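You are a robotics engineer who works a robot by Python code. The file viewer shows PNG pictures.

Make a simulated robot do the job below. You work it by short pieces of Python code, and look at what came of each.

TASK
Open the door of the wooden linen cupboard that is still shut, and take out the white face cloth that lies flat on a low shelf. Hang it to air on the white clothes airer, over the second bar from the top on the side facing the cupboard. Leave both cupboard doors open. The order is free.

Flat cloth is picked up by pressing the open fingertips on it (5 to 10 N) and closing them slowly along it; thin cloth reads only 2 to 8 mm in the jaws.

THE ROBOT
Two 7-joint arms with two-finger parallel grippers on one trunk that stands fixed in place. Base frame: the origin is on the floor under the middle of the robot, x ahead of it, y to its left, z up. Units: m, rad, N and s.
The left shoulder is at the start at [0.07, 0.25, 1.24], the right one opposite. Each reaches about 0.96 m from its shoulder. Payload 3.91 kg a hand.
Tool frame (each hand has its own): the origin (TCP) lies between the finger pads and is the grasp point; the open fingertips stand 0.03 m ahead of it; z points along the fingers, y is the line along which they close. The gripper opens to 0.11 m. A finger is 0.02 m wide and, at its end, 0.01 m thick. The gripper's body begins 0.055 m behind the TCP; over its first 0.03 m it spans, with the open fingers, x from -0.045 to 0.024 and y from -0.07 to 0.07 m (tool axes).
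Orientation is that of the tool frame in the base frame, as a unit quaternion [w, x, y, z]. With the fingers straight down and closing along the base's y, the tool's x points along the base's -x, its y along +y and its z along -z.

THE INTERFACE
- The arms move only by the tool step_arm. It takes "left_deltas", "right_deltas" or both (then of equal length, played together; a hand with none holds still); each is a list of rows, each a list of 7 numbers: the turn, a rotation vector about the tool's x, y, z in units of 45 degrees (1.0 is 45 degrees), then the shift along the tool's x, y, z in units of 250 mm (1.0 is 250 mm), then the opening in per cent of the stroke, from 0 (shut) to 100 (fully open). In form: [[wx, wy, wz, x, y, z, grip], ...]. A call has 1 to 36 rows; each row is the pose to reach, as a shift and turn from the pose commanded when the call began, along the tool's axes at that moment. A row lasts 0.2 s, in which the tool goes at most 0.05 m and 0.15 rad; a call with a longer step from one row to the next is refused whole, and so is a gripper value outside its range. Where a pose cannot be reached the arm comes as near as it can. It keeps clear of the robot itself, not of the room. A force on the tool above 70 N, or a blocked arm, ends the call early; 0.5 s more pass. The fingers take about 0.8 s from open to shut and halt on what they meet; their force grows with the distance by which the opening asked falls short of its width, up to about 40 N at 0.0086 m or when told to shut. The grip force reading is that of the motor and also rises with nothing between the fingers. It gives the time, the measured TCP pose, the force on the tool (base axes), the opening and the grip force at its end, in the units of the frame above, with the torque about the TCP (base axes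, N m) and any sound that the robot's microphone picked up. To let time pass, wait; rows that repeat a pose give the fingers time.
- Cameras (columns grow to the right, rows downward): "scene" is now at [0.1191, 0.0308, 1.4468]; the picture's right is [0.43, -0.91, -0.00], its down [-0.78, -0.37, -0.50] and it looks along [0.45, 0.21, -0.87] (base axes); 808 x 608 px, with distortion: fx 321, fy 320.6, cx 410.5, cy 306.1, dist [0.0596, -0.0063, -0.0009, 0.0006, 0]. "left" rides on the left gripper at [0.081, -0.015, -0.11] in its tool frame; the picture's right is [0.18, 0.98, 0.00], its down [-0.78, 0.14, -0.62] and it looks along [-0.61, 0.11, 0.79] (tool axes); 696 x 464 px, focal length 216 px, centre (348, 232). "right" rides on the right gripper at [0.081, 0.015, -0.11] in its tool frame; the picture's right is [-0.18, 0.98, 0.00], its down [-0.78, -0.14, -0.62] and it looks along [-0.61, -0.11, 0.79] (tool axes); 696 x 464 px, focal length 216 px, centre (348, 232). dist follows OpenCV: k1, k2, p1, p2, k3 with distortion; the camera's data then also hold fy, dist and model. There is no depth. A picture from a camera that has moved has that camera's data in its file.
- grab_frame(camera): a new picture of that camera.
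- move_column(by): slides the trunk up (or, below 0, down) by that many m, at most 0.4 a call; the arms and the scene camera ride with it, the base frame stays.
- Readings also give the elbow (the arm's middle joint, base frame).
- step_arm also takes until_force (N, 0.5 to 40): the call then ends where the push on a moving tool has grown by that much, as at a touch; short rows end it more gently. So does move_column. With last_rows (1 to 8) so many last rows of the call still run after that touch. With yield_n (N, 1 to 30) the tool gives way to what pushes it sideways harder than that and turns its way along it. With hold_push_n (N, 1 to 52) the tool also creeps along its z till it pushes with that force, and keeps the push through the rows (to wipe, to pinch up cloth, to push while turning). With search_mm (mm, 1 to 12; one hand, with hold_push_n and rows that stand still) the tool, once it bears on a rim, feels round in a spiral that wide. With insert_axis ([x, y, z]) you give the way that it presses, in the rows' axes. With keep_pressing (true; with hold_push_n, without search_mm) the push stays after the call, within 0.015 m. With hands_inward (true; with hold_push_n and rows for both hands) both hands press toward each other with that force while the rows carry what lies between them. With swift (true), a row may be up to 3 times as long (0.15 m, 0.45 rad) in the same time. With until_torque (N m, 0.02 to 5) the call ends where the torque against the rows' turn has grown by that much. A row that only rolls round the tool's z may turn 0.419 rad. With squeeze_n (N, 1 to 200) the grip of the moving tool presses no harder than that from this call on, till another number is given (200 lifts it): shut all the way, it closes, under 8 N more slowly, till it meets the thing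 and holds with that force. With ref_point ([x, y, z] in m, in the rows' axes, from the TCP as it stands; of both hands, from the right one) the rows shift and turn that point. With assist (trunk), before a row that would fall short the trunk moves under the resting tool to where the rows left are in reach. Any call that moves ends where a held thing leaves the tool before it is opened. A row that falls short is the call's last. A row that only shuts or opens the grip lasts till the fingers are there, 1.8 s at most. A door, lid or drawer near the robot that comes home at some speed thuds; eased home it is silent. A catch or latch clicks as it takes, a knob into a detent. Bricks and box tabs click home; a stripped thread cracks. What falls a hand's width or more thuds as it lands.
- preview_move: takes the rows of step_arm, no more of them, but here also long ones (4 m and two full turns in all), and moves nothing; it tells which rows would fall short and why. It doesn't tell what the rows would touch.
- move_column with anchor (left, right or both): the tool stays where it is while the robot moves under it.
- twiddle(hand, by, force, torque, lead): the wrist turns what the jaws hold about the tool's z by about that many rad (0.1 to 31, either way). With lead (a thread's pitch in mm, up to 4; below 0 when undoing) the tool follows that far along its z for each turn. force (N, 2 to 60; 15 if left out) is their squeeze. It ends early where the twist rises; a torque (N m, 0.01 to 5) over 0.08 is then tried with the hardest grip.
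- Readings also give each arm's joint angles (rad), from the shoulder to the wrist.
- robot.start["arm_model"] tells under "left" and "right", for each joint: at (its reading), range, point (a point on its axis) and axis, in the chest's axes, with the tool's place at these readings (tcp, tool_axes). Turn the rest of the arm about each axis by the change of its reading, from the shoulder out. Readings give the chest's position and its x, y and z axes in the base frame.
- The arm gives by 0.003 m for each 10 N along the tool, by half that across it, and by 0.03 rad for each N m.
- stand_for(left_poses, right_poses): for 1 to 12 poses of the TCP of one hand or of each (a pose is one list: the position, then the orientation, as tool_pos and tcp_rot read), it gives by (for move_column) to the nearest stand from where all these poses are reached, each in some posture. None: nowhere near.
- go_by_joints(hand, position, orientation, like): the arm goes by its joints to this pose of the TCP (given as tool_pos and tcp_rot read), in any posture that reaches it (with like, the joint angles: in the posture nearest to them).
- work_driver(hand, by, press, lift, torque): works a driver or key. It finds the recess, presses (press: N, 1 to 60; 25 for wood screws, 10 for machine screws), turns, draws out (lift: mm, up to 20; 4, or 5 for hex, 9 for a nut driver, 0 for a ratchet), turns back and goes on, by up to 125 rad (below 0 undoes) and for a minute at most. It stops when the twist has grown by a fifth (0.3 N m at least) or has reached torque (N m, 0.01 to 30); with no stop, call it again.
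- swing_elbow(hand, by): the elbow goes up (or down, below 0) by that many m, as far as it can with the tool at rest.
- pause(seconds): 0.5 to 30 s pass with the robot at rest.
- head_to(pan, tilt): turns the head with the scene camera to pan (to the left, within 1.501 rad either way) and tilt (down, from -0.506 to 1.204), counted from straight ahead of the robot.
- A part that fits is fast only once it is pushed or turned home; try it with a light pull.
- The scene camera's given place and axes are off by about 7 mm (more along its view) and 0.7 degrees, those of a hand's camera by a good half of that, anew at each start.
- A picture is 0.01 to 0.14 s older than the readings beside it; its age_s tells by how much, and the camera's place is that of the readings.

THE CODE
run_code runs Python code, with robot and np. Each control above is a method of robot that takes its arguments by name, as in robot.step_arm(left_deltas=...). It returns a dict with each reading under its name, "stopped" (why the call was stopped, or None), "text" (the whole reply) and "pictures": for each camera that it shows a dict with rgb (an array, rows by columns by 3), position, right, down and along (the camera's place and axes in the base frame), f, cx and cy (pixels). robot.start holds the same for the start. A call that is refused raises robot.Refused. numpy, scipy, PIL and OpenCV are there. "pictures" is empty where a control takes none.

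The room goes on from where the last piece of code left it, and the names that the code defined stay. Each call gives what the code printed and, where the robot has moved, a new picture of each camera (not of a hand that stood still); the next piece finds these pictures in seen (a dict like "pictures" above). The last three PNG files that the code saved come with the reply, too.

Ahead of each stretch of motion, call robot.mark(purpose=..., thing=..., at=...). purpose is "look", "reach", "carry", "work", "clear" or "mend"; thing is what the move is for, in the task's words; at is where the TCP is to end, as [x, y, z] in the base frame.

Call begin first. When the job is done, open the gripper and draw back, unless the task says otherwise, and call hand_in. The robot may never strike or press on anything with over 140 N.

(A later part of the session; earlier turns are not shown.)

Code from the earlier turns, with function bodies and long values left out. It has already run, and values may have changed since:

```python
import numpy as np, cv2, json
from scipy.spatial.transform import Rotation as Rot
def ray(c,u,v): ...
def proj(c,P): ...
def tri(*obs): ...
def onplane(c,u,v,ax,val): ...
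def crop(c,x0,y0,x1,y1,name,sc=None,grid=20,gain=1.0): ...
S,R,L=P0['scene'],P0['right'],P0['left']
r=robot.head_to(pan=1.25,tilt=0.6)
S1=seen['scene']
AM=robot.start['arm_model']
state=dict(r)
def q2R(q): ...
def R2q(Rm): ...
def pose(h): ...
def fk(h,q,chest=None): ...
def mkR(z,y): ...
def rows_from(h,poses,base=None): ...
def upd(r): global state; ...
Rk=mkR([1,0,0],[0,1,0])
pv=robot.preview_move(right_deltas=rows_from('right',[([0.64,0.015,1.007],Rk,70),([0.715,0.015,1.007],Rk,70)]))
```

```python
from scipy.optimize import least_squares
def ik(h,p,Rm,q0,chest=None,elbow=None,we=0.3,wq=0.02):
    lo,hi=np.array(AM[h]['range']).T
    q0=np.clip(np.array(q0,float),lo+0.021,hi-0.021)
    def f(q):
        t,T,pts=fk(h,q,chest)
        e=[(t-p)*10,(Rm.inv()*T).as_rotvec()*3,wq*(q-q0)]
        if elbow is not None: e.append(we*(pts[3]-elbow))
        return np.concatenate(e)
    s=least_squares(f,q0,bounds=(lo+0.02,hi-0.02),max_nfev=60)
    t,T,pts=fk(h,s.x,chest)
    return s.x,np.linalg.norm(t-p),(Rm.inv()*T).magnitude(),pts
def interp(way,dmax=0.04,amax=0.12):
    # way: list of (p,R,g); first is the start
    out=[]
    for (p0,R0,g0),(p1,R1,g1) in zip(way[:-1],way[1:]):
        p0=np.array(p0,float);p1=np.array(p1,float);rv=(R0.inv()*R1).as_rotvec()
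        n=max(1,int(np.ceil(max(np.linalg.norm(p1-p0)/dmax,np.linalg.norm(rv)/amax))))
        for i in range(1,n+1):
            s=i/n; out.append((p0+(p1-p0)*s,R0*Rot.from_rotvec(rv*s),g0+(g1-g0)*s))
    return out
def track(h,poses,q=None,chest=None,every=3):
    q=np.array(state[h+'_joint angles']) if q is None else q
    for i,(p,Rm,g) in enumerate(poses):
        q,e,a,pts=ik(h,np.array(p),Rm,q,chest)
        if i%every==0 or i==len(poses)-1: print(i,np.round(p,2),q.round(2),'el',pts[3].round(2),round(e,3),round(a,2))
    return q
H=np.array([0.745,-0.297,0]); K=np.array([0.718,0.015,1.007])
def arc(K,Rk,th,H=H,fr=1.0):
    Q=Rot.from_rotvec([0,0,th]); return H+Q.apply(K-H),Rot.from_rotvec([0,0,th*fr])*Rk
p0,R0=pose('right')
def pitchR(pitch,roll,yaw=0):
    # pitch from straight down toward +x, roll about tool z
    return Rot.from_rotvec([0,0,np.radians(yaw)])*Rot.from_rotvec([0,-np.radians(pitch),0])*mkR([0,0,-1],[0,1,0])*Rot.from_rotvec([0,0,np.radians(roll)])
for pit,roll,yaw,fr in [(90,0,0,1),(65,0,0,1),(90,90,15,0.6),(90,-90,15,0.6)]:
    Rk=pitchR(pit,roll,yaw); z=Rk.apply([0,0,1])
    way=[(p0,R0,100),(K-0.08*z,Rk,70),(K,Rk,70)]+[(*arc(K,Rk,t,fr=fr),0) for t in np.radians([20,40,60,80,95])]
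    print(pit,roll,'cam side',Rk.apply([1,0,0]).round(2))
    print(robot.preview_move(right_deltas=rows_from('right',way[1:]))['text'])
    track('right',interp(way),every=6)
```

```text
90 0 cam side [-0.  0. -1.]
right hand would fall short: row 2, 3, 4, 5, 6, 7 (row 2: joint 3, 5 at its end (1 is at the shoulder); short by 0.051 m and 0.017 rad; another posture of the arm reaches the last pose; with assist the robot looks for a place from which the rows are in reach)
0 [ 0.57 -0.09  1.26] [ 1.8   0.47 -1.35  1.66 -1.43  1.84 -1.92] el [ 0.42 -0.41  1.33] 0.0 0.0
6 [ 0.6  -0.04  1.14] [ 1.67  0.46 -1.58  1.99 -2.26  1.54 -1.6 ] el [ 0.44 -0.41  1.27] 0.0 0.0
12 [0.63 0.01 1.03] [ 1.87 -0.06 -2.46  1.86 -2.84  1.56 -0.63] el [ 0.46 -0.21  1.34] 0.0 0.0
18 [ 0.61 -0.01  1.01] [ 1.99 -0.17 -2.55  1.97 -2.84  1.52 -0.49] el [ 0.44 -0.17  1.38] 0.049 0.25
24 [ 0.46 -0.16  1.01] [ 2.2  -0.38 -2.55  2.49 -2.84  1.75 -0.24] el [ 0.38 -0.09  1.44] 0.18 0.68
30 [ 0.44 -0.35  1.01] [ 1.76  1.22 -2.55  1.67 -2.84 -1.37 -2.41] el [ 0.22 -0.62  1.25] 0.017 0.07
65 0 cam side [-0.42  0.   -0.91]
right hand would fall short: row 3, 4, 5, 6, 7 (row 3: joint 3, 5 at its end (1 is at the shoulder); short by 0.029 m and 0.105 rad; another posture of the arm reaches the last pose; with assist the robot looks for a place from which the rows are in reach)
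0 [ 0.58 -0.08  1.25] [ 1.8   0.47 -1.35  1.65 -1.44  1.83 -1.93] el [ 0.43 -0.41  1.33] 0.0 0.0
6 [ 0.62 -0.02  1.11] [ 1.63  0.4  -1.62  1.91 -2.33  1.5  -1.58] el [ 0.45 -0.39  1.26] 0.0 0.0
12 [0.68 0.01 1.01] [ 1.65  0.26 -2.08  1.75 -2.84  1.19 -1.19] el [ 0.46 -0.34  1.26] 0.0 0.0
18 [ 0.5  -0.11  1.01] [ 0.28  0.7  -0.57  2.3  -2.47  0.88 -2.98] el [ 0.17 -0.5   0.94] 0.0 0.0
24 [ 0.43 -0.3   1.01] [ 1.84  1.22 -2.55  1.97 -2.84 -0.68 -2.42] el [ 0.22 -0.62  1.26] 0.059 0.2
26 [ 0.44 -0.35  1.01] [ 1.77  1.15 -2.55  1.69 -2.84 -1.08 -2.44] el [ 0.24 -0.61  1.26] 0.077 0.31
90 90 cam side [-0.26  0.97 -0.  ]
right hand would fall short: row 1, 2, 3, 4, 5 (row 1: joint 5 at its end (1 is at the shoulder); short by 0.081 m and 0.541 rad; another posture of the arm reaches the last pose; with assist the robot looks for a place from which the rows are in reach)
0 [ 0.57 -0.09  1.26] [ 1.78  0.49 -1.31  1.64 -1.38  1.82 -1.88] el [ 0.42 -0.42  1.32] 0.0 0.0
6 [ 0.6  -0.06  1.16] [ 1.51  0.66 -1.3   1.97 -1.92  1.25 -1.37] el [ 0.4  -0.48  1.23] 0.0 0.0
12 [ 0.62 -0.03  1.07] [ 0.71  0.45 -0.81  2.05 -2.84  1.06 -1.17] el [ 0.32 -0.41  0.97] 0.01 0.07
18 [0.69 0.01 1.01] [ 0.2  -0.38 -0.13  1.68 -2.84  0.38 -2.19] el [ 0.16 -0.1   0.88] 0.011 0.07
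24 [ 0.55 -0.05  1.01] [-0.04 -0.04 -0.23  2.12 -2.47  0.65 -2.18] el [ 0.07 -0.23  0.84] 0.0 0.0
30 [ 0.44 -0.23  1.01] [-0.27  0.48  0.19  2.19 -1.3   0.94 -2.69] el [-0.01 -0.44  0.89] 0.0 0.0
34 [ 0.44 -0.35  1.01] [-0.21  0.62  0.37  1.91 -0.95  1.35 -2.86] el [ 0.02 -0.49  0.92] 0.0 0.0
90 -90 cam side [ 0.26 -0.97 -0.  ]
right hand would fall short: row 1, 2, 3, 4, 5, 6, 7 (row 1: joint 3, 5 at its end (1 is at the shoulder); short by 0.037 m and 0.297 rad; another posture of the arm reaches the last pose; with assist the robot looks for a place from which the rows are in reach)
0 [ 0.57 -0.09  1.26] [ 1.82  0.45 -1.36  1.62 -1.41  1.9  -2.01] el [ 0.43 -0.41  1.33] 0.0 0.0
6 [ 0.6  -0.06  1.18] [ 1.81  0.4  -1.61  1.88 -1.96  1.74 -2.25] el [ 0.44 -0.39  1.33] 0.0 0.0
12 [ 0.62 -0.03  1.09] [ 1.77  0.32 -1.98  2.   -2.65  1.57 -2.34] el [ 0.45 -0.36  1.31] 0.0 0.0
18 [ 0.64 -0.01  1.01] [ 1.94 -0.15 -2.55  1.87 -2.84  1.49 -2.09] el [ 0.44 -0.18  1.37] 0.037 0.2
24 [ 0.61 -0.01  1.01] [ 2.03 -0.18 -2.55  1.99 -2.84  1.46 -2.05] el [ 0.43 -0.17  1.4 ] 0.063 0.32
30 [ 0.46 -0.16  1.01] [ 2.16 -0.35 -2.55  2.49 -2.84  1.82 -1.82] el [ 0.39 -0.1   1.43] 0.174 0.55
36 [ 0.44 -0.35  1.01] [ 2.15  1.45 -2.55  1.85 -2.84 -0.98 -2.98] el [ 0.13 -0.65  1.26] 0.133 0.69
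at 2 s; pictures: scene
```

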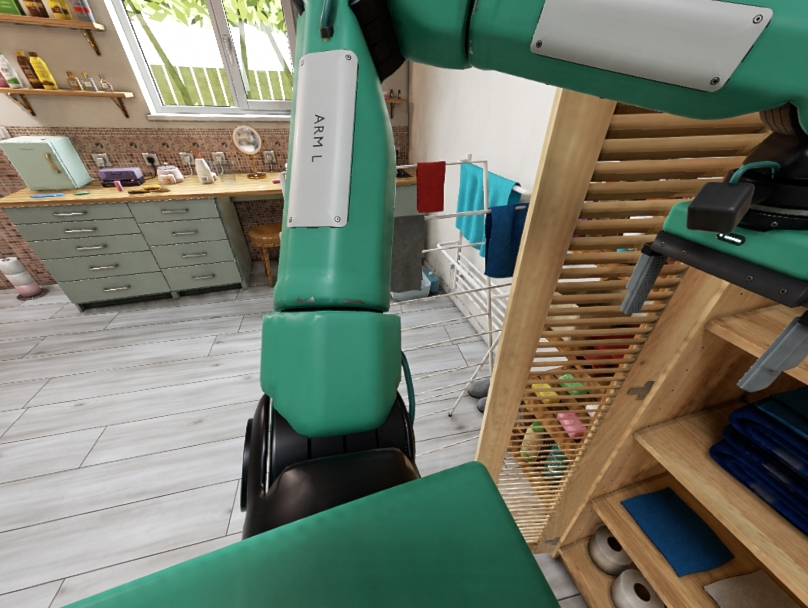

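```python
def margin(h,q):
    lo,hi=np.array(AM[h]['range']).T; return np.minimum(q-lo,hi-q).min()
def hand_pts(p,Rm):
    loc=np.array([[0,0.065,0.03],[0,-0.065,0.03],[-0.045,0.07,-0.06],[-0.045,-0.07,-0.06],[0.024,0.07,-0.06],[0.024,-0.07,-0.06],[0.11,0.04,-0.11],[0.11,-0.04,-0.11]])
    return p+Rm.apply(loc)
def jpath(h,qa,qb,n=10,chest=None):
    for s_ in np.linspace(0,1,n+1):
        q=np.array(qa)*(1-s_)+np.array(qb)*s_; t,T,pts=fk(h,q,chest); hp=hand_pts(t,T)
        print(round(s_,1),'tcp',t.round(2),'z',T.apply([0,0,1]).round(2),'wr',pts[5].round(2),'el',pts[3].round(2),'hand min',hp.min(0).round(2),'max',hp.max(0).round(2))
qR=np.array(state['right_joint angles'])
for pit,roll,yaw,fr in [(90,0,0,1),(90,180,0,1),(90,90,15,0.6),(90,-90,15,0.6)]:
    Rk=pitchR(pit,roll,yaw); z=Rk.apply([0,0,1])
    best=None
    for j7 in (-2,0,2):
        q,e,a,pts=ik('right',K-0.09*z,Rk,[0.6,0.5,-0.9,1.9,0,-0.9,j7],elbow=np.array([0.3,-0.45,1.0]))
        if e<0.002 and a<0.02 and (best is None or margin('right',q)>margin('right',best)): best=q
    print(pit,roll,best)
    if best is None: continue
    way=[(K-0.09*z,Rk,70),(K,Rk,70)]+[(*arc(K,Rk,t,fr=fr),0) for t in np.radians([20,40,60,80,95])]
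    track('right',interp(way),q=best,every=4)
    jpath('right',qR,best,5)
```

```text
90 0 [ 0.74362493  0.27095551 -1.27280269  1.80202578 -0.73159672 -1.33916396
  1.3921856 ]
0 [0.66 0.02 1.01] [ 0.78  0.26 -1.25  1.72 -0.71 -1.28  1.41] el [ 0.35 -0.33  0.96] 0.0 0.0
4 [ 0.65 -0.    1.01] [ 0.79  0.42 -1.28  1.84 -0.64 -1.04  1.45] el [ 0.34 -0.4   0.98] 0.0 0.0
8 [ 0.52 -0.08  1.01] [ 0.69  0.87 -1.3   2.19 -0.75 -0.55  1.64] el [ 0.25 -0.54  1.03] 0.0 0.0
12 [ 0.45 -0.2   1.01] [ 1.71  1.14 -2.55  2.18 -1.93 -0.71  2.98] el [ 0.25 -0.61  1.25] 0.015 0.07
16 [ 0.44 -0.32  1.01] [ 1.54  1.18 -2.55  1.99 -2.35 -1.    2.98] el [ 0.23 -0.62  1.22] 0.104 0.45
17 [ 0.44 -0.35  1.01] [ 1.49  1.16 -2.55  1.85 -2.47 -1.18  2.98] el [ 0.24 -0.61  1.21] 0.116 0.53
0.0 tcp [ 0.57 -0.1   1.28] z [ 0. -0. -1.] wr [ 0.57 -0.1   1.47] el [ 0.42 -0.41  1.34] hand min [ 0.46 -0.17  1.25] max [ 0.61 -0.03  1.39]
0.2 tcp [0.56 0.04 1.21] z [-0.1   0.6  -0.79] wr [ 0.58 -0.07  1.36] el [ 0.44 -0.4   1.26] hand min [ 0.46 -0.06  1.16] max [0.65 0.1  1.36]
0.4 tcp [0.57 0.14 1.2 ] z [-0.04  0.96 -0.28] wr [ 0.57 -0.05  1.25] el [ 0.44 -0.38  1.18] hand min [0.5  0.06 1.17] max [0.64 0.17 1.34]
0.6 tcp [0.6  0.15 1.2 ] z [0.3  0.93 0.2 ] wr [ 0.55 -0.02  1.16] el [ 0.42 -0.37  1.1 ] hand min [0.51 0.01 1.1 ] max [0.68 0.18 1.26]
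0.8 tcp [0.65 0.1  1.13] z [0.77 0.56 0.31] wr [ 0.5  -0.    1.07] el [ 0.39 -0.35  1.02] hand min [ 0.56 -0.05  1.01] max [0.68 0.16 1.19]
1.0 tcp [0.63 0.01 1.01] z [ 1.  0. -0.] wr [0.44 0.01 1.01] el [ 0.34 -0.34  0.96] hand min [ 0.52 -0.06  0.9 ] max [0.66 0.08 1.05]
90 180 [ 0.80337498  0.28629165 -1.34075859  1.80212651 -0.69587937 -1.38112491
 -1.70016144]
0 [0.66 0.02 1.01] [ 0.83  0.27 -1.32  1.72 -0.67 -1.32 -1.68] el [ 0.36 -0.34  0.98] 0.0 0.0
4 [ 0.65 -0.    1.01] [ 0.85  0.43 -1.35  1.84 -0.62 -1.08 -1.63] el [ 0.35 -0.4   1.  ] 0.0 0.0
8 [ 0.52 -0.08  1.01] [ 0.76  0.88 -1.39  2.19 -0.78 -0.59 -1.43] el [ 0.26 -0.55  1.05] 0.0 0.0
12 [ 0.45 -0.2   1.01] [ 1.11  1.31 -1.79  2.14 -2.49 -0.51  0.37] el [ 0.18 -0.63  1.18] 0.0 0.0
16 [ 0.44 -0.32  1.01] [ 1.79  1.27 -2.55  1.79 -2.84 -1.21  0.73] el [ 0.2  -0.63  1.25] 0.009 0.03
17 [ 0.44 -0.35  1.01] [ 1.76  1.22 -2.55  1.67 -2.84 -1.37  0.73] el [ 0.22 -0.62  1.25] 0.017 0.07
0.0 tcp [ 0.57 -0.1   1.28] z [ 0. -0. -1.] wr [ 0.57 -0.1   1.47] el [ 0.42 -0.41  1.34] hand min [ 0.46 -0.17  1.25] max [ 0.61 -0.03  1.39]
0.2 tcp [0.56 0.04 1.21] z [-0.09  0.6  -0.8 ] wr [ 0.58 -0.07  1.36] el [ 0.44 -0.4   1.26] hand min [ 0.46 -0.05  1.15] max [0.62 0.11 1.33]
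0.4 tcp [0.57 0.14 1.2 ] z [-0.04  0.96 -0.29] wr [ 0.57 -0.05  1.26] el [ 0.44 -0.39  1.19] hand min [0.45 0.03 1.13] max [0.64 0.18 1.31]
0.6 tcp [0.61 0.15 1.19] z [0.31 0.93 0.18] wr [ 0.55 -0.02  1.16] el [ 0.43 -0.37  1.11] hand min [0.47 0.05 1.1 ] max [0.66 0.2  1.28]
0.8 tcp [0.65 0.1  1.13] z [0.78 0.56 0.29] wr [ 0.5  -0.    1.08] el [ 0.4  -0.36  1.04] hand min [0.5  0.01 1.05] max [0.7  0.17 1.21]
1.0 tcp [0.63 0.01 1.01] z [ 1.  0. -0.] wr [0.44 0.01 1.01] el [ 0.35 -0.34  0.97] hand min [ 0.52 -0.06  0.96] max [0.66 0.08 1.12]
90 90 [ 0.69028919  0.42770373 -1.18328201  1.89085278 -0.65141474 -0.9812461
  2.93763556]
0 [ 0.66 -0.    1.01] [ 0.73  0.39 -1.17  1.8  -0.64 -0.94  2.95] el [ 0.33 -0.39  0.96] 0.0 0.0
4 [ 0.65 -0.    1.01] [ 0.74  0.47 -1.19  1.85 -0.6  -0.79  2.97] el [ 0.32 -0.41  0.98] 0.0 0.0
8 [ 0.52 -0.08  1.01] [ 0.5   0.81 -1.08  2.19 -0.62 -0.49  2.98] el [ 0.22 -0.53  0.99] 0.0 0.0
12 [ 0.45 -0.2   1.01] [-0.13  1.05 -0.37  2.24 -0.53  0.22  2.95] el [ 0.06 -0.59  1.04] 0.0 0.0
16 [ 0.44 -0.32  1.01] [-0.41  1.17  0.03  1.99 -0.34  0.84  2.88] el [ 0.03 -0.62  1.09] 0.0 0.0
17 [ 0.44 -0.35  1.01] [-0.41  1.19  0.05  1.91 -0.31  0.97  2.88] el [ 0.03 -0.62  1.1 ] 0.0 0.0
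0.0 tcp [ 0.57 -0.1   1.28] z [ 0. -0. -1.] wr [ 0.57 -0.1   1.47] el [ 0.42 -0.41  1.34] hand min [ 0.46 -0.17  1.25] max [ 0.61 -0.03  1.39]
0.2 tcp [0.56 0.02 1.21] z [-0.13  0.56 -0.82] wr [ 0.58 -0.09  1.36] el [ 0.44 -0.41  1.26] hand min [ 0.48 -0.08  1.17] max [0.65 0.07 1.36]
0.4 tcp [0.55 0.1  1.19] z [-0.11  0.93 -0.35] wr [ 0.58 -0.08  1.26] el [ 0.43 -0.41  1.17] hand min [0.48 0.02 1.14] max [0.67 0.14 1.33]
0.6 tcp [0.58 0.12 1.18] z [0.19 0.98 0.11] wr [ 0.55 -0.07  1.16] el [ 0.41 -0.4   1.09] hand min [ 0.51 -0.01  1.09] max [0.68 0.16 1.26]
0.8 tcp [0.63 0.07 1.12] z [0.65 0.72 0.25] wr [ 0.5  -0.06  1.08] el [ 0.37 -0.4   1.02] hand min [ 0.52 -0.03  0.98] max [0.7  0.13 1.17]
1.0 tcp [ 0.63 -0.01  1.01] z [ 0.97  0.26 -0.  ] wr [ 0.45 -0.06  1.01] el [ 0.31 -0.4   0.96] hand min [ 0.5  -0.07  0.94] max [0.66 0.07 1.08]
90 -90 [ 0.82877511  0.46749954 -1.3483786   1.8909307  -0.62928173 -1.06521842
 -0.07112335]
0 [ 0.66 -0.    1.01] [ 0.86  0.43 -1.34  1.8  -0.61 -1.02 -0.06] el [ 0.35 -0.4   1.  ] 0.0 0.0
4 [ 0.65 -0.    1.01] [ 0.87  0.51 -1.36  1.85 -0.6  -0.87 -0.02] el [ 0.35 -0.43  1.01] 0.0 0.0
8 [ 0.52 -0.08  1.01] [ 0.75  0.87 -1.37  2.19 -0.77 -0.61  0.11] el [ 0.26 -0.54  1.04] 0.0 0.0
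12 [ 0.45 -0.2   1.01] [ 0.74  1.33 -1.43  2.23 -2.03 -0.39  1.44] el [ 0.15 -0.63  1.16] 0.0 0.0
16 [ 0.44 -0.32  1.01] [ 0.89  1.53 -1.56  1.99 -2.84 -0.84  2.31] el [ 0.1  -0.65  1.22] 0.0 0.0
17 [ 0.44 -0.35  1.01] [ 1.81  1.51 -2.5   1.91 -2.84 -0.97  2.32] el [ 0.11 -0.65  1.23] 0.0 0.0
0.0 tcp [ 0.57 -0.1   1.28] z [ 0. -0. -1.] wr [ 0.57 -0.1   1.47] el [ 0.42 -0.41  1.34] hand min [ 0.46 -0.17  1.25] max [ 0.61 -0.03  1.39]
0.2 tcp [0.56 0.02 1.21] z [-0.11  0.55 -0.83] wr [ 0.58 -0.09  1.36] el [ 0.44 -0.41  1.26] hand min [ 0.46 -0.08  1.15] max [0.64 0.09 1.35]
0.4 tcp [0.56 0.1  1.19] z [-0.08  0.92 -0.39] wr [ 0.58 -0.08  1.26] el [ 0.43 -0.41  1.19] hand min [0.48 0.01 1.14] max [0.65 0.14 1.34]
0.6 tcp [0.59 0.12 1.17] z [0.21 0.98 0.05] wr [ 0.55 -0.07  1.16] el [ 0.42 -0.41  1.12] hand min [ 0.5  -0.01  1.12] max [0.66 0.16 1.28]
0.8 tcp [0.63 0.07 1.12] z [0.66 0.72 0.21] wr [ 0.51 -0.06  1.08] el [ 0.39 -0.41  1.06] hand min [ 0.53 -0.09  1.02] max [0.69 0.12 1.19]
1.0 tcp [ 0.63 -0.01  1.01] z [0.97 0.26 0.  ] wr [ 0.45 -0.06  1.01] el [ 0.34 -0.41  1.  ] hand min [ 0.55 -0.14  0.94] max [0.66 0.02 1.08]
at 2 s; pictures: none, as the robot has not moved
```

```python
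def lplane(c,a,b):
    o,d1=ray(c,*a);_,d2=ray(c,*b);n=np.cross(d1,d2);n/=np.linalg.norm(n);return n,n@o
def line_at(planes,ax,val):
    idx=[i for i in range(3) if i!=ax]
    A=np.array([n[idx] for n,d in planes]);b=np.array([d-n[ax]*val for n,d in planes])
    x=np.linalg.lstsq(A,b,rcond=None)[0];P=np.zeros(3);P[idx]=x;P[ax]=val
    return P.round(3),(A@x-b).round(4)
n2=[lplane(S1,(390,304),(510,283)),lplane(S,(27,230),(198,116)),lplane(L,(618,172),(696,94))]
n3=[lplane(S1,(402,350.5),(499,329.5)),lplane(S,(113,293),(238,186)),lplane(L,(552,144),(657,0))]
f3=[lplane(S1,(402,330),(488,313)),lplane(S,(75,281),(223,163)),lplane(L,(578,157),(696,20))]
for nm,pl in (('n2',n2),('n3',n3),('f3',f3)):
    print(nm,line_at(pl,0,0.2),line_at(pl,0,0.45))
f2=[lplane(S1,(422,251),(484,243)),lplane(S,(30,115),(128,65))]
print('f2',line_at(f2,0,0.4))
print('foot',tri((S1,449.5,414.5),(S,273,289)),onplane(S1,449.5,414.5,2,0.01),onplane(L,538.5,16,2,0.01))
de=[lplane(S1,(546,130),(478,440)),lplane(S,(131,0),(318,328)),lplane(L,(400,83),(696,205))]
print('door edge',line_at(de,2,0.6),line_at(de,2,1.2))
```

```text
n2 (array([0.2  , 0.696, 1.063]), array([ 0.0001, -0.    ,  0.0001])) (array([0.45 , 0.704, 1.055]), array([-0.0007,  0.0002, -0.0005]))
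n3 (array([0.2  , 0.742, 0.864]), array([ 0.0015, -0.0006,  0.0008])) (array([0.45 , 0.769, 0.836]), array([ 0.0008, -0.0003,  0.0004]))
f3 (array([0.2 , 0.85, 0.85]), array([-0.0002,  0.0001, -0.0001])) (array([0.45 , 0.835, 0.858]), array([ 0.0002, -0.0001,  0.0001]))
f2 (array([0.4  , 0.913, 1.078]), array([0., 0.]))
foot (array([0.6138, 1.0272, 0.084 ]), [[1.7, -0.9], [-0.9, 1.8]]) [0.6308 1.0743 0.01  ] [0.0266 1.0622 0.01  ]
door edge (array([0.383, 0.472, 0.6  ]), array([-0.0053,  0.0065,  0.0014])) (array([0.386, 0.466, 1.2  ]), array([-0.0044,  0.0054,  0.0011]))
at 2 s; pictures: none, as the robot has not moved
```

```python
for drop in (0.2,0.3,0.4):
  up=np.array([0,0,drop])
  for pit,roll,yaw,fr in [(90,0,0,1),(75,0,0,1),(90,-90,15,0.6),(90,90,15,0.6)]:
    Rk=pitchR(pit,roll,yaw); z=Rk.apply([0,0,1])
    way=[(p0,R0,100),(K-0.08*z+up,Rk,70),(K+up,Rk,70)]+[(*arc(K+up,Rk,t,fr=fr),0) for t in np.radians([15,30,45,60,80,95])]
    print(drop,pit,roll,robot.preview_move(right_deltas=rows_from('right',way[1:]))['text'][:170])
```

```text
0.2 90 0 right hand would fall short: row 3, 4, 5, 6, 7, 8 (row 3: joint 3, 5 at its end (1 is at the shoulder); short by 0.02 m and 0.07 rad; another posture of the arm reaches t
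0.2 75 0 right hand would fall short: row 7, 8 (row 7: joint 3 at its end (1 is at the shoulder); short by 0.109 m and 0.384 rad; another posture of the arm reaches the last pose;
0.2 90 -90 right hand would fall short: row 1, 2, 3, 4, 5, 6, 7, 8 (row 1: joint 3, 5 at its end (1 is at the shoulder); short by 0.004 m and 0.087 rad; another posture of the arm r
0.2 90 90 right hand would fall short: row 1, 2, 3, 4, 5 (row 1: joint 5 at its end (1 is at the shoulder); short by 0.02 m and 0.297 rad; another posture of the arm reaches the la
0.3 90 0 right hand would fall short: row 4, 5, 6, 7, 8 (row 4: joint 5 at its end (1 is at the shoulder); short by 0.075 m and 0.244 rad; another posture of the arm reaches the l
0.3 75 0 right hand would fall short: row 6, 7, 8 (row 6: joint 7 at its end (1 is at the shoulder); short by 0.005 m and 0.017 rad; another posture of the arm reaches the last po
0.3 90 -90 right hand would fall short: row 2, 3, 4, 5, 6, 7, 8 (row 2: joint 5 at its end (1 is at the shoulder); short by 0.01 m and 0.0 rad; another posture of the arm reaches th
0.3 90 90 right hand would fall short: row 2, 3, 4, 5, 6 (row 2: joint 5 at its end (1 is at the shoulder); short by 0.01 m and 0.0 rad; another posture of the arm reaches the last
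0.4 90 0 right hand would fall short: row 7, 8 (row 7: joint 1, 3, 5 at its end (1 is at the shoulder); short by 0.081 m and 0.279 rad; another posture of the arm reaches the last
0.4 75 0 right hand would fall short: row 7, 8 (row 7: joint 6, 7 at its end (1 is at the shoulder); short by 0.035 m and 0.105 rad; another posture of the arm reaches the last po
0.4 90 -90 right hand would fall short: row 7, 8 (row 7: joint 1, 3, 7 at its end (1 is at the shoulder); short by 0.099 m and 0.227 rad; another posture of the arm reaches the last
0.4 90 90 every row is in reach
at 2 s; pictures: scene
```

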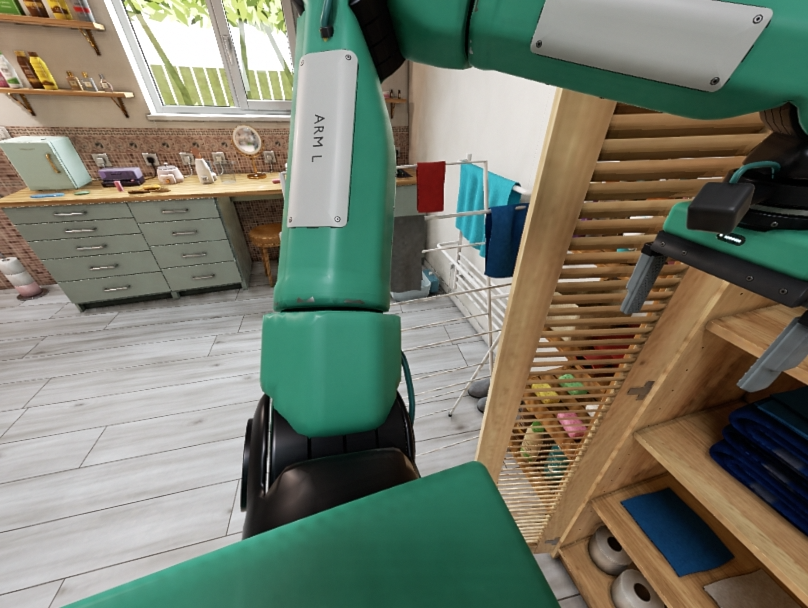

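```python
KN=np.array([0.7275,0.015,1.0075])
def doorway(drop,yaw0,yaw1,pit=90,roll=90,thmax=95,KN=KN,back=0.014):
    up=np.array([0,0,drop]); Rk=pitchR(pit,roll,yaw0); z=Rk.apply([0,0,1])
    way=[(KN-0.09*z+up,Rk,70),(KN-back*z+up,Rk,70)]
    for t in np.linspace(0,thmax,7)[1:]:
        Q=Rot.from_rotvec([0,0,np.radians(t)]); Rt=pitchR(pit,roll,yaw0+(yaw1-yaw0)*t/thmax)
        way.append((H+Q.apply(KN-H)-back*Rt.apply([0,0,1])+up,Rt,0))
    return way
for drop in (0.3,0.35,0.4):
  for y0,y1 in ((10,70),(20,70),(25,65),(20,80)):
    way=doorway(drop,y0,y1)
    print(drop,y0,y1,robot.preview_move(right_deltas=rows_from('right',way))['text'][:150])
track('right',interp([(p0,R0,100)]+doorway(0.4,20,70)),every=3)
```

```text
0.3 10 70 right hand would fall short: row 3, 4, 5, 6, 7, 8 (row 3: joint 5 at its end (1 is at the shoulder); short by 0.039 m and 0.087 rad; another posture o
0.3 20 70 right hand would fall short: row 1, 2, 3, 4 (row 1: joint 5 at its end (1 is at the shoulder); short by 0.006 m and 0.087 rad; another posture of the 
0.3 25 65 right hand would fall short: row 1, 2, 3 (row 1: joint 5 at its end (1 is at the shoulder); short by 0.003 m and 0.052 rad; another posture of the arm
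0.3 20 80 right hand would fall short: row 1, 2, 3 (row 1: joint 5 at its end (1 is at the shoulder); short by 0.006 m and 0.087 rad; another posture of the arm
0.35 10 70 every row is in reach
0.35 20 70 every row is in reach
0.35 25 65 every row is in reach
0.35 20 80 every row is in reach
0.4 10 70 every row is in reach
0.4 20 70 every row is in reach
0.4 25 65 every row is in reach
0.4 20 80 every row is in reach
0 [ 0.57 -0.09  1.28] [ 1.82  0.48 -1.3   1.61 -1.35  1.84 -1.89] el [ 0.42 -0.42  1.33] 0.0 0.0
3 [ 0.59 -0.08  1.31] [ 1.79  0.55 -1.22  1.7  -1.46  1.62 -1.7 ] el [ 0.41 -0.44  1.32] 0.0 0.0
6 [ 0.6  -0.06  1.33] [ 1.76  0.6  -1.17  1.8  -1.64  1.39 -1.46] el [ 0.4  -0.46  1.31] 0.0 0.0
9 [ 0.62 -0.05  1.36] [ 1.71  0.61 -1.14  1.9  -1.93  1.22 -1.14] el [ 0.4  -0.46  1.3 ] 0.0 0.0
12 [ 0.63 -0.03  1.38] [ 1.64  0.57 -1.11  1.96 -2.34  1.17 -0.79] el [ 0.42 -0.45  1.27] 0.0 0.0
15 [ 0.64 -0.02  1.41] [ 1.56  0.46 -1.09  1.97 -2.79  1.23 -0.47] el [ 0.44 -0.41  1.25] 0.0 0.0
18 [0.69 0.   1.41] [ 1.56  0.42 -1.1   1.82 -2.78  1.09 -0.51] el [ 0.44 -0.4   1.24] 0.0 0.0
21 [ 0.61 -0.02  1.41] [ 1.54  0.57 -1.05  2.07 -2.63  1.07 -0.52] el [ 0.42 -0.45  1.24] 0.0 0.0
24 [ 0.53 -0.07  1.41] [ 1.53  0.78 -0.96  2.26 -2.42  0.96 -0.57] el [ 0.37 -0.52  1.24] 0.0 0.0
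27 [ 0.48 -0.13  1.41] [ 1.5   1.08 -0.88  2.37 -2.07  0.7  -0.74] el [ 0.27 -0.6   1.24] 0.0 0.0
30 [ 0.44 -0.21  1.41] [ 1.36  1.4  -0.75  2.34 -1.25  0.46 -1.47] el [ 0.15 -0.64  1.24] 0.0 0.0
33 [ 0.43 -0.3   1.41] [ 1.29  1.64 -0.78  2.19 -0.29  0.63 -2.42] el [ 0.06 -0.65  1.26] 0.0 0.0
35 [ 0.43 -0.35  1.41] [ 1.3   1.68 -0.85  2.03 -0.11  0.89 -2.62] el [ 0.05 -0.65  1.26] 0.0 0.0
at 2 s; pictures: scene
```

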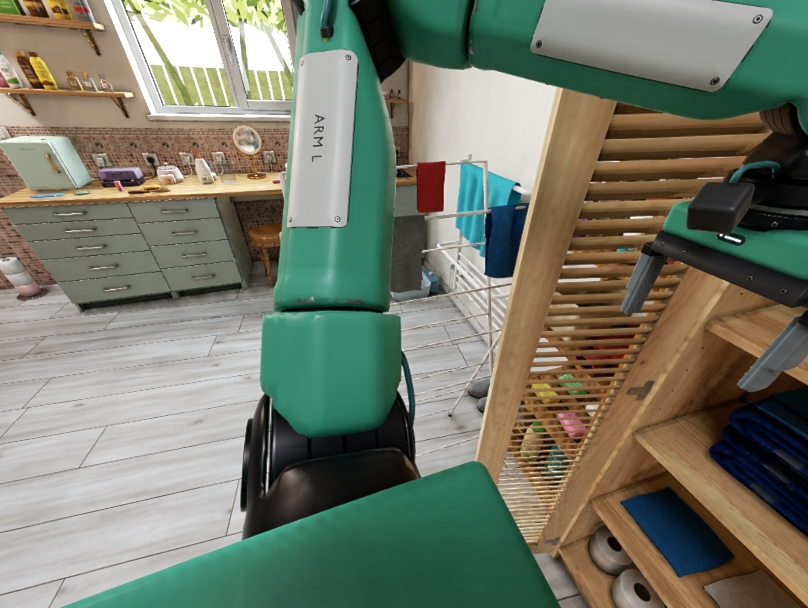

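```python
n,d=lplane(S1,(424,217),(490,210.5))
for y in (0.62,0.645,0.67): print(y,(d-n[0]*0.3-n[1]*y)/n[2])
robot.mark(purpose="reach",thing="knob of the shut cupboard door",at=[0.57,-0.096,0.875])
r=upd(robot.move_column(by=-0.4))
print(r['text'])
```

```text
0.62 1.288082353861246
0.645 1.2790508226289357
0.67 1.270019291396625
t: 7.0
left_tool_pos: [0.435, 0.2466, 0.8933]
left_tcp_rot: [-0.002, 0.0, 1.0, -0.001]
left_force: [0.7, 0.0, -0.3]
left_wrist_torque: [0.01, 0.01, -0.02]
left_grip_width: 0.1099
left_finger_force: 0.0
left_joint angles: [-0.239, 2.466, 0.611, 2.04, 2.438, -1.363, 0.771]
left_elbow: [0.1617, 0.4898, 1.1464]
right_tool_pos: [0.5694, -0.0941, 0.877]
right_tcp_rot: [-0.001, 0.0, 1.0, -0.001]
right_force: [-1.2, -0.6, -0.4]
right_wrist_torque: [0.02, 0.02, -0.01]
right_grip_width: 0.1101
right_finger_force: 0.1
right_joint angles: [1.826, 0.463, -1.321, 1.592, -1.323, 1.922, -1.939]
right_elbow: [0.4254, -0.4123, 0.9355]
trunk travel left (down, up): [-0.275, 0.665]
chest position: [0.0035, -0.0002, 0.839]
chest axes: [[1.0, 0.0, -0.0035], [0.0, 1.0, -0.0005], [0.0035, 0.0005, 1.0]]
head pan, tilt: [1.248, 0.602]
at 7 s; pictures: scene, right, left
```

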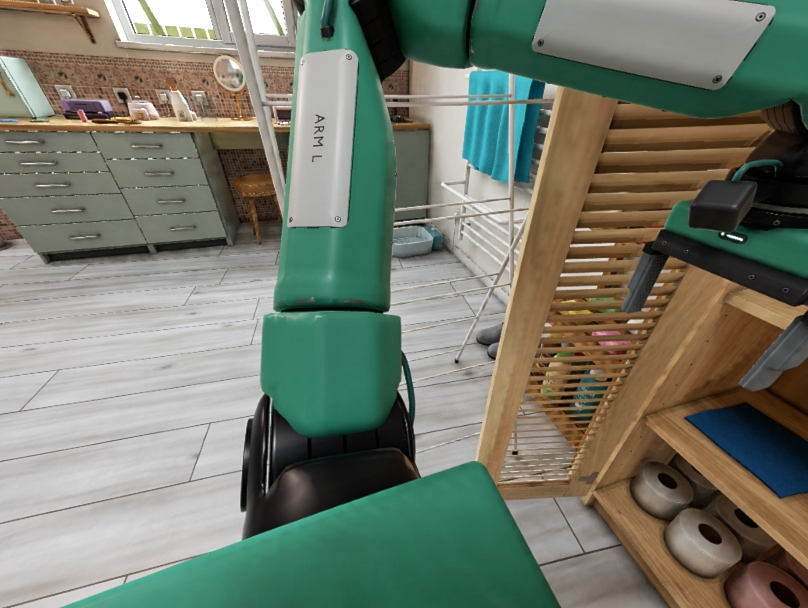

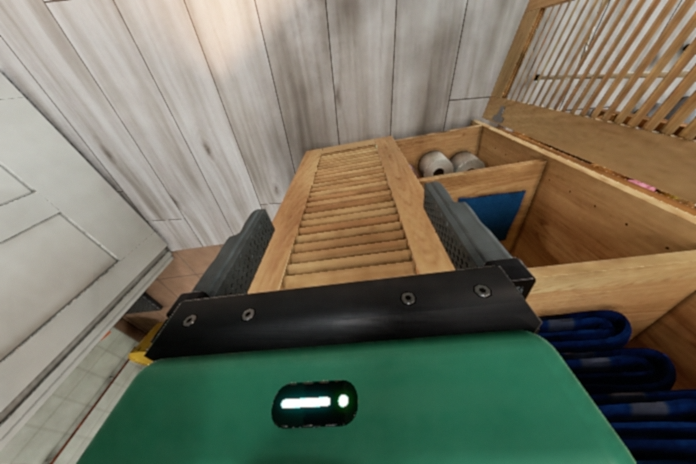

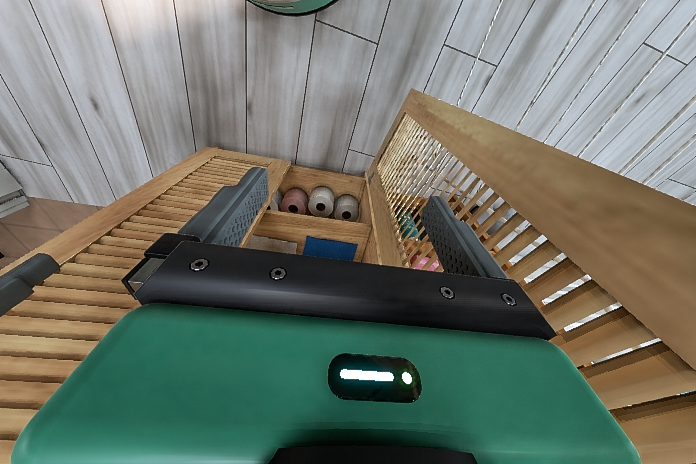

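```python
S2,R2,L2=seen['scene'],seen['right'],seen['left']
print('door bottom hinge',tri((R,316,127),(L,243,124),(R2,306,151),(L2,208,147)))
print('door bottom free',tri((R,379.5,116),(L,303.5,135),(R2,391,136),(L2,291,161)))
print('open door corner',tri((L,393,80),(L2,412,88)))
crop(S2,220,0,570,280,'a.png',sc=4)
robot.mark(purpose="look",thing="knob of the shut cupboard door",at=[0.57,-0.094,0.877])
r=upd(robot.head_to(pan=0.0,tilt=0.45))
```

```text
door bottom hinge (array([ 0.7362, -0.3124,  0.0511]), [[-0.1, -0.1], [0.2, 1.4], [-0.4, -1.6], [-0.0, -0.0]])
door bottom free (array([0.732 , 0.0417, 0.0733]), [[-1.1, -1.8], [1.1, 2.3], [-0.5, -2.1], [-0.4, 1.4]])
open door corner (array([0.3779, 0.4608, 0.1001]), [[-0.1, 0.3], [0.2, -0.5]])
at 9 s; pictures: scene, a.png
```

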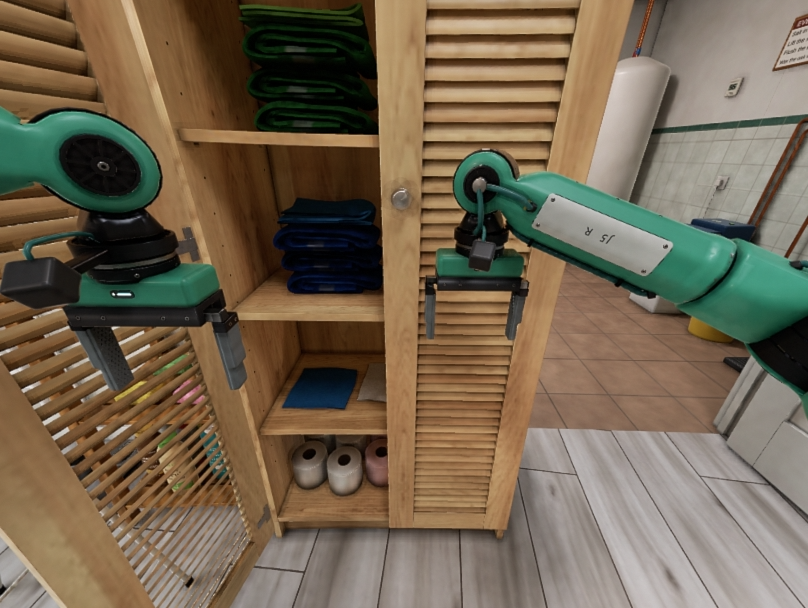

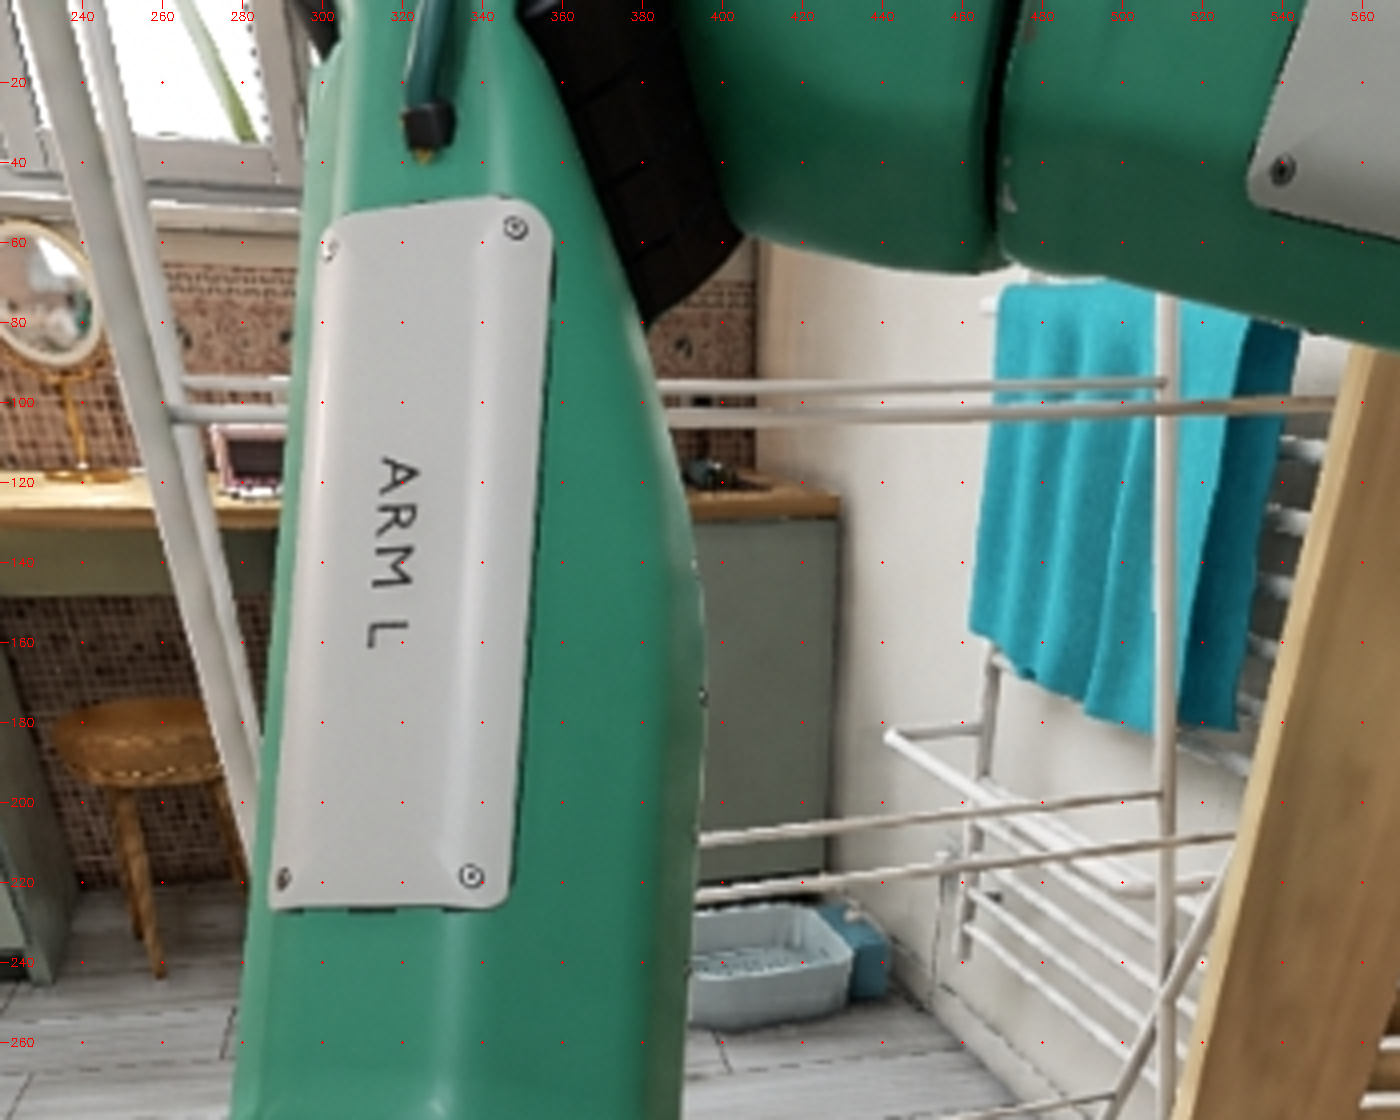

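```python
S3=seen['scene']
crop(S3,370,160,450,240,'a.png',sc=10,grid=10)
crop(S3,240,330,560,560,'b.png',sc=4)
print(tri((S,548,179),(R,416,201),(S3,401.5,199)))
print(tri((S,548,179),(S3,401.5,199)))
print('hinge corner',tri((S,536,380),(S3,506,530)), 'free', tri((S,463,348),(S3,389,528)))
for uv in ((634,0),(587,180),(530,420),(506,530),(377,0),(384,300),(389,528)): print(uv,onplane(S3,*uv,0,0.75))
```

```text
(array([0.7171, 0.0137, 1.02  ]), [[1.8, -1.9], [1.4, -1.2], [0.6, 1.7]])
(array([0.7046, 0.0151, 1.0243]), [[0.3, 0.1], [-0.4, 0.0]])
hinge corner (array([ 0.6899, -0.2585,  0.162 ]), [[-0.0, 0.0], [-0.0, -0.0]]) free (array([0.6949, 0.0563, 0.1595]), [[-0.5, -0.0], [0.7, -0.3]])
(634, 0) [ 0.75   -0.3021  1.2679]
(587, 180) [ 0.75   -0.3003  1.0459]
(530, 420) [ 0.75   -0.2946  0.4948]
(506, 530) [ 0.75   -0.2876  0.057 ]
(377, 0) [0.75   0.0458 1.2734]
(384, 300) [0.75   0.0539 0.8212]
(389, 528) [0.75   0.0642 0.0624]
at 9 s; pictures: a.png, b.png
```

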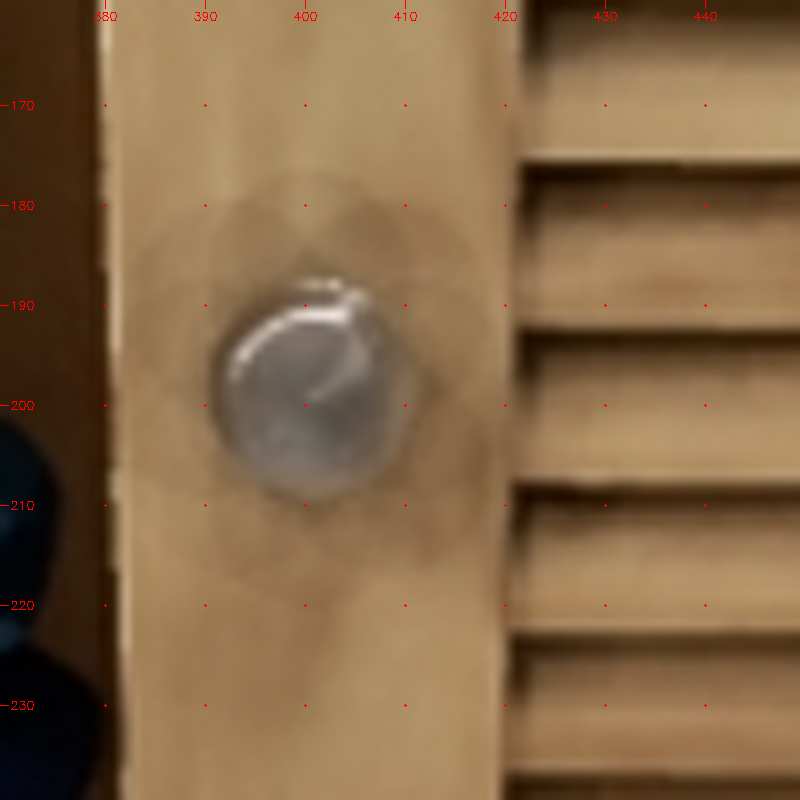

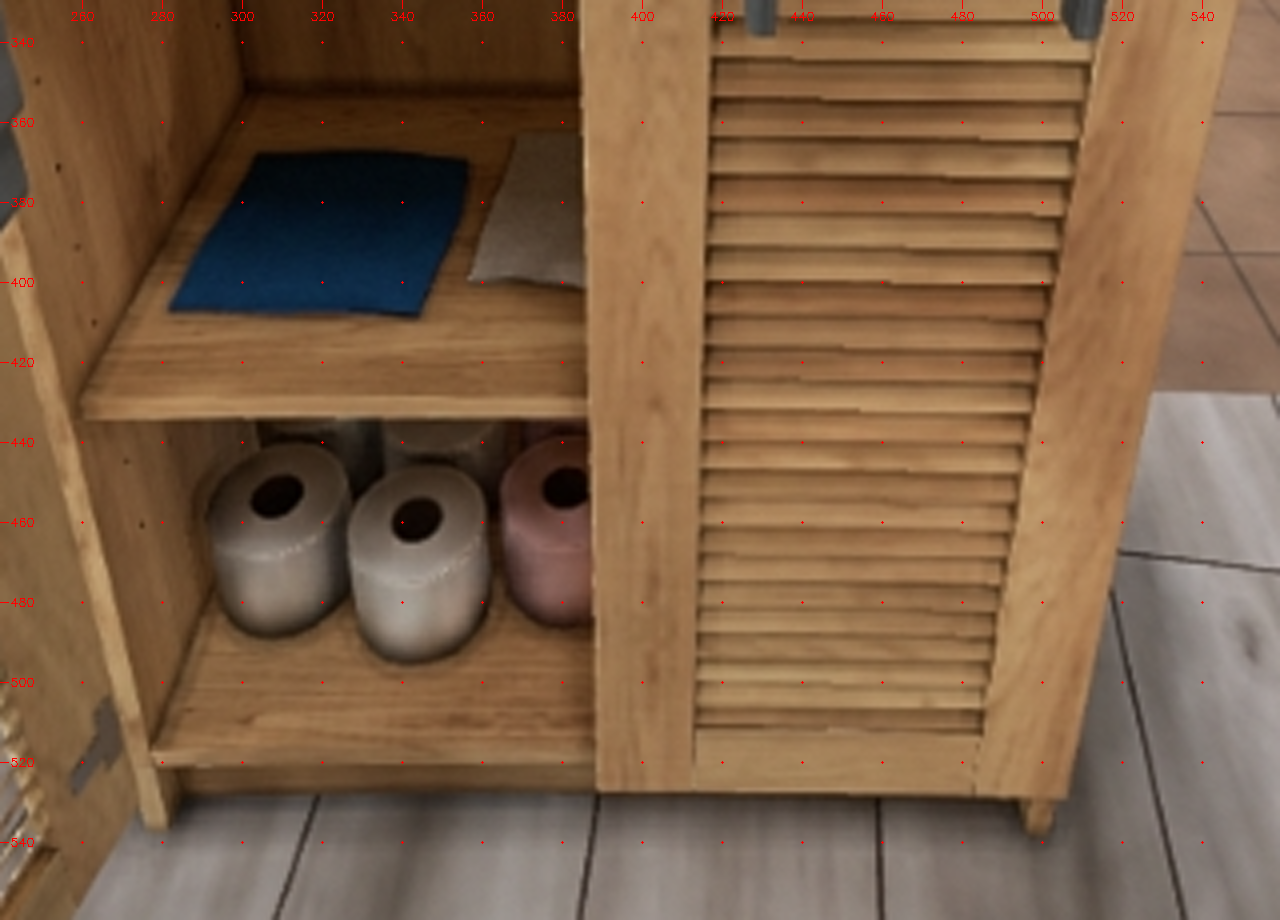

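```python
from scipy.interpolate import PchipInterpolator
def smooth(way,dmax=0.04,amax=0.125,ramp=2):
    P=np.array([w[0] for w in way],float); G=np.array([w[2] for w in way],float)
    Q=np.array([w[1].as_quat() for w in way])
    for i in range(1,len(Q)):
        if Q[i]@Q[i-1]<0: Q[i]*=-1
    seg=[max(np.linalg.norm(P[i+1]-P[i])/dmax,(way[i][1].inv()*way[i+1][1]).magnitude()/amax,1e-3) for i in range(len(way)-1)]
    s=np.r_[0,np.cumsum(seg)]
    f=PchipInterpolator(s,np.c_[P,Q,G])
    u=np.linspace(0,s[-1],400);X=f(u);Rs=Rot.from_quat(X[:,3:7])
    c=np.r_[0,np.cumsum(np.maximum(np.maximum(np.linalg.norm(np.diff(X[:,:3],axis=0),axis=1)/dmax,(Rs[:-1].inv()*Rs[1:]).magnitude()/amax),1e-9))]
    n=1
    while True:
        w=np.array([min(1,(i+1)/(ramp+1),(n-i)/(ramp+1)) for i in range(n)])
        if w.sum()>=c[-1]: break
        n+=1
    X=f(np.interp(np.cumsum(w)/w.sum()*c[-1],c,u))
    return [(x[:3],Rot.from_quat(x[3:7]),float(np.clip(x[7],0,100))) for x in X]
def brief(r,h):
    print('stopped',r['stopped'],'t',r['t'])
    for k in ('tool_pos','tcp_rot','force','wrist_torque','grip_width','finger_force','joint angles','elbow'): print(' ',k,r.get(h+'_'+k))
    ex=[k for k in r if not k.startswith(('left_','right_')) and k not in('stopped','text','t','pictures','chest axes','head pan, tilt','trunk travel left (down, up)')]
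    for k in ex: print(' ',k,r[k])
def go(h,poses,check=True,**kw):
    rows=rows_from(h,poses)
    if check:
        t=robot.preview_move(**{h+'_deltas':rows})['text']
        if 'every row' not in t: print('PREVIEW:',t); return None
    r=upd(robot.step_arm(**{h+'_deltas':rows},**kw)); brief(r,h); return r
KN=np.array([0.718,0.013,1.015])
Rk=pitchR(90,90,20); zk=Rk.apply([0,0,1])
p0,R0=pose('right')
pre=KN-0.09*zk
robot.mark(purpose="reach",thing="knob of the shut cupboard door",at=pre.tolist())
r=go('right',smooth([(p0,R0,100),(pre,Rk,65)]))
```

```text
stopped None t 13.7
  tool_pos [0.6321, -0.0192, 1.0137]
  tcp_rot [0.406, 0.406, 0.578, 0.579]
  force [-0.1, 0.9, -0.4]
  wrist_torque [0.01, 0.01, 0.02]
  grip_width 0.0714
  finger_force 0.1
  joint angles [1.696, 0.522, -1.218, 2.0, -2.737, 1.216, -0.346]
  elbow [0.423, -0.4345, 0.8915]
  right joints allow a turn about the tool's z of [3.665, -4.014]
  chest position [0.0017, 0.0006, 0.8406]
at 14 s; pictures: scene, right
```

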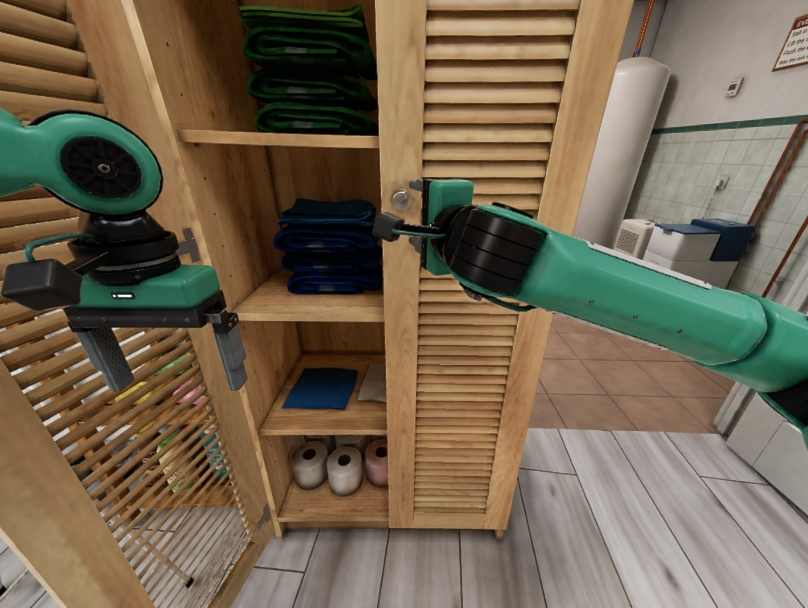

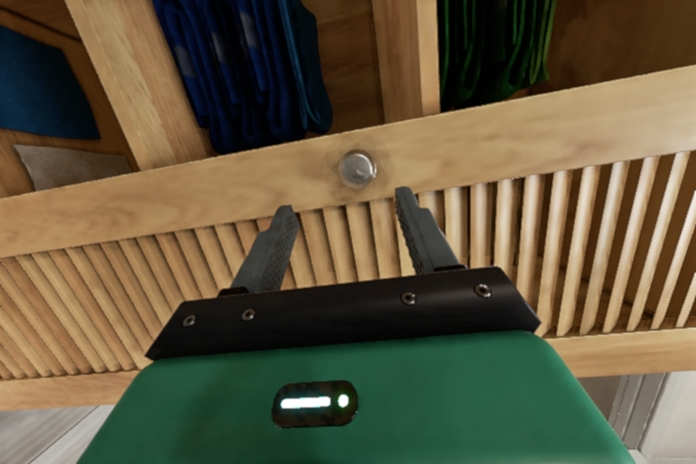

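```python
R3=seen['right']
crop(R3,320,135,400,205,'a.png',sc=10,grid=10)
crop(R,395,180,440,225,'b.png',sc=16,grid=10)
print(tri((R,416.3,201.5),(R3,357.5,169)))
print(tri((R,416.3,201.5),(R3,357.5,169),(S3,401,199.5),(S,548,179)))
print(tri((R,416.5,213),(R3,361,166)))
```

```text
(array([0.7188, 0.0112, 1.0228]), [[0.1, 0.0], [0.0, 0.2]])
(array([0.7166, 0.0134, 1.0211]), [[1.1, -1.6], [-2.1, -1.7], [1.3, 0.5], [2.1, -2.2]])
(array([0.7435, 0.012 , 1.0262]), [[0.6, 0.0], [-0.1, 1.1]])
at 14 s; pictures: a.png, b.png
```

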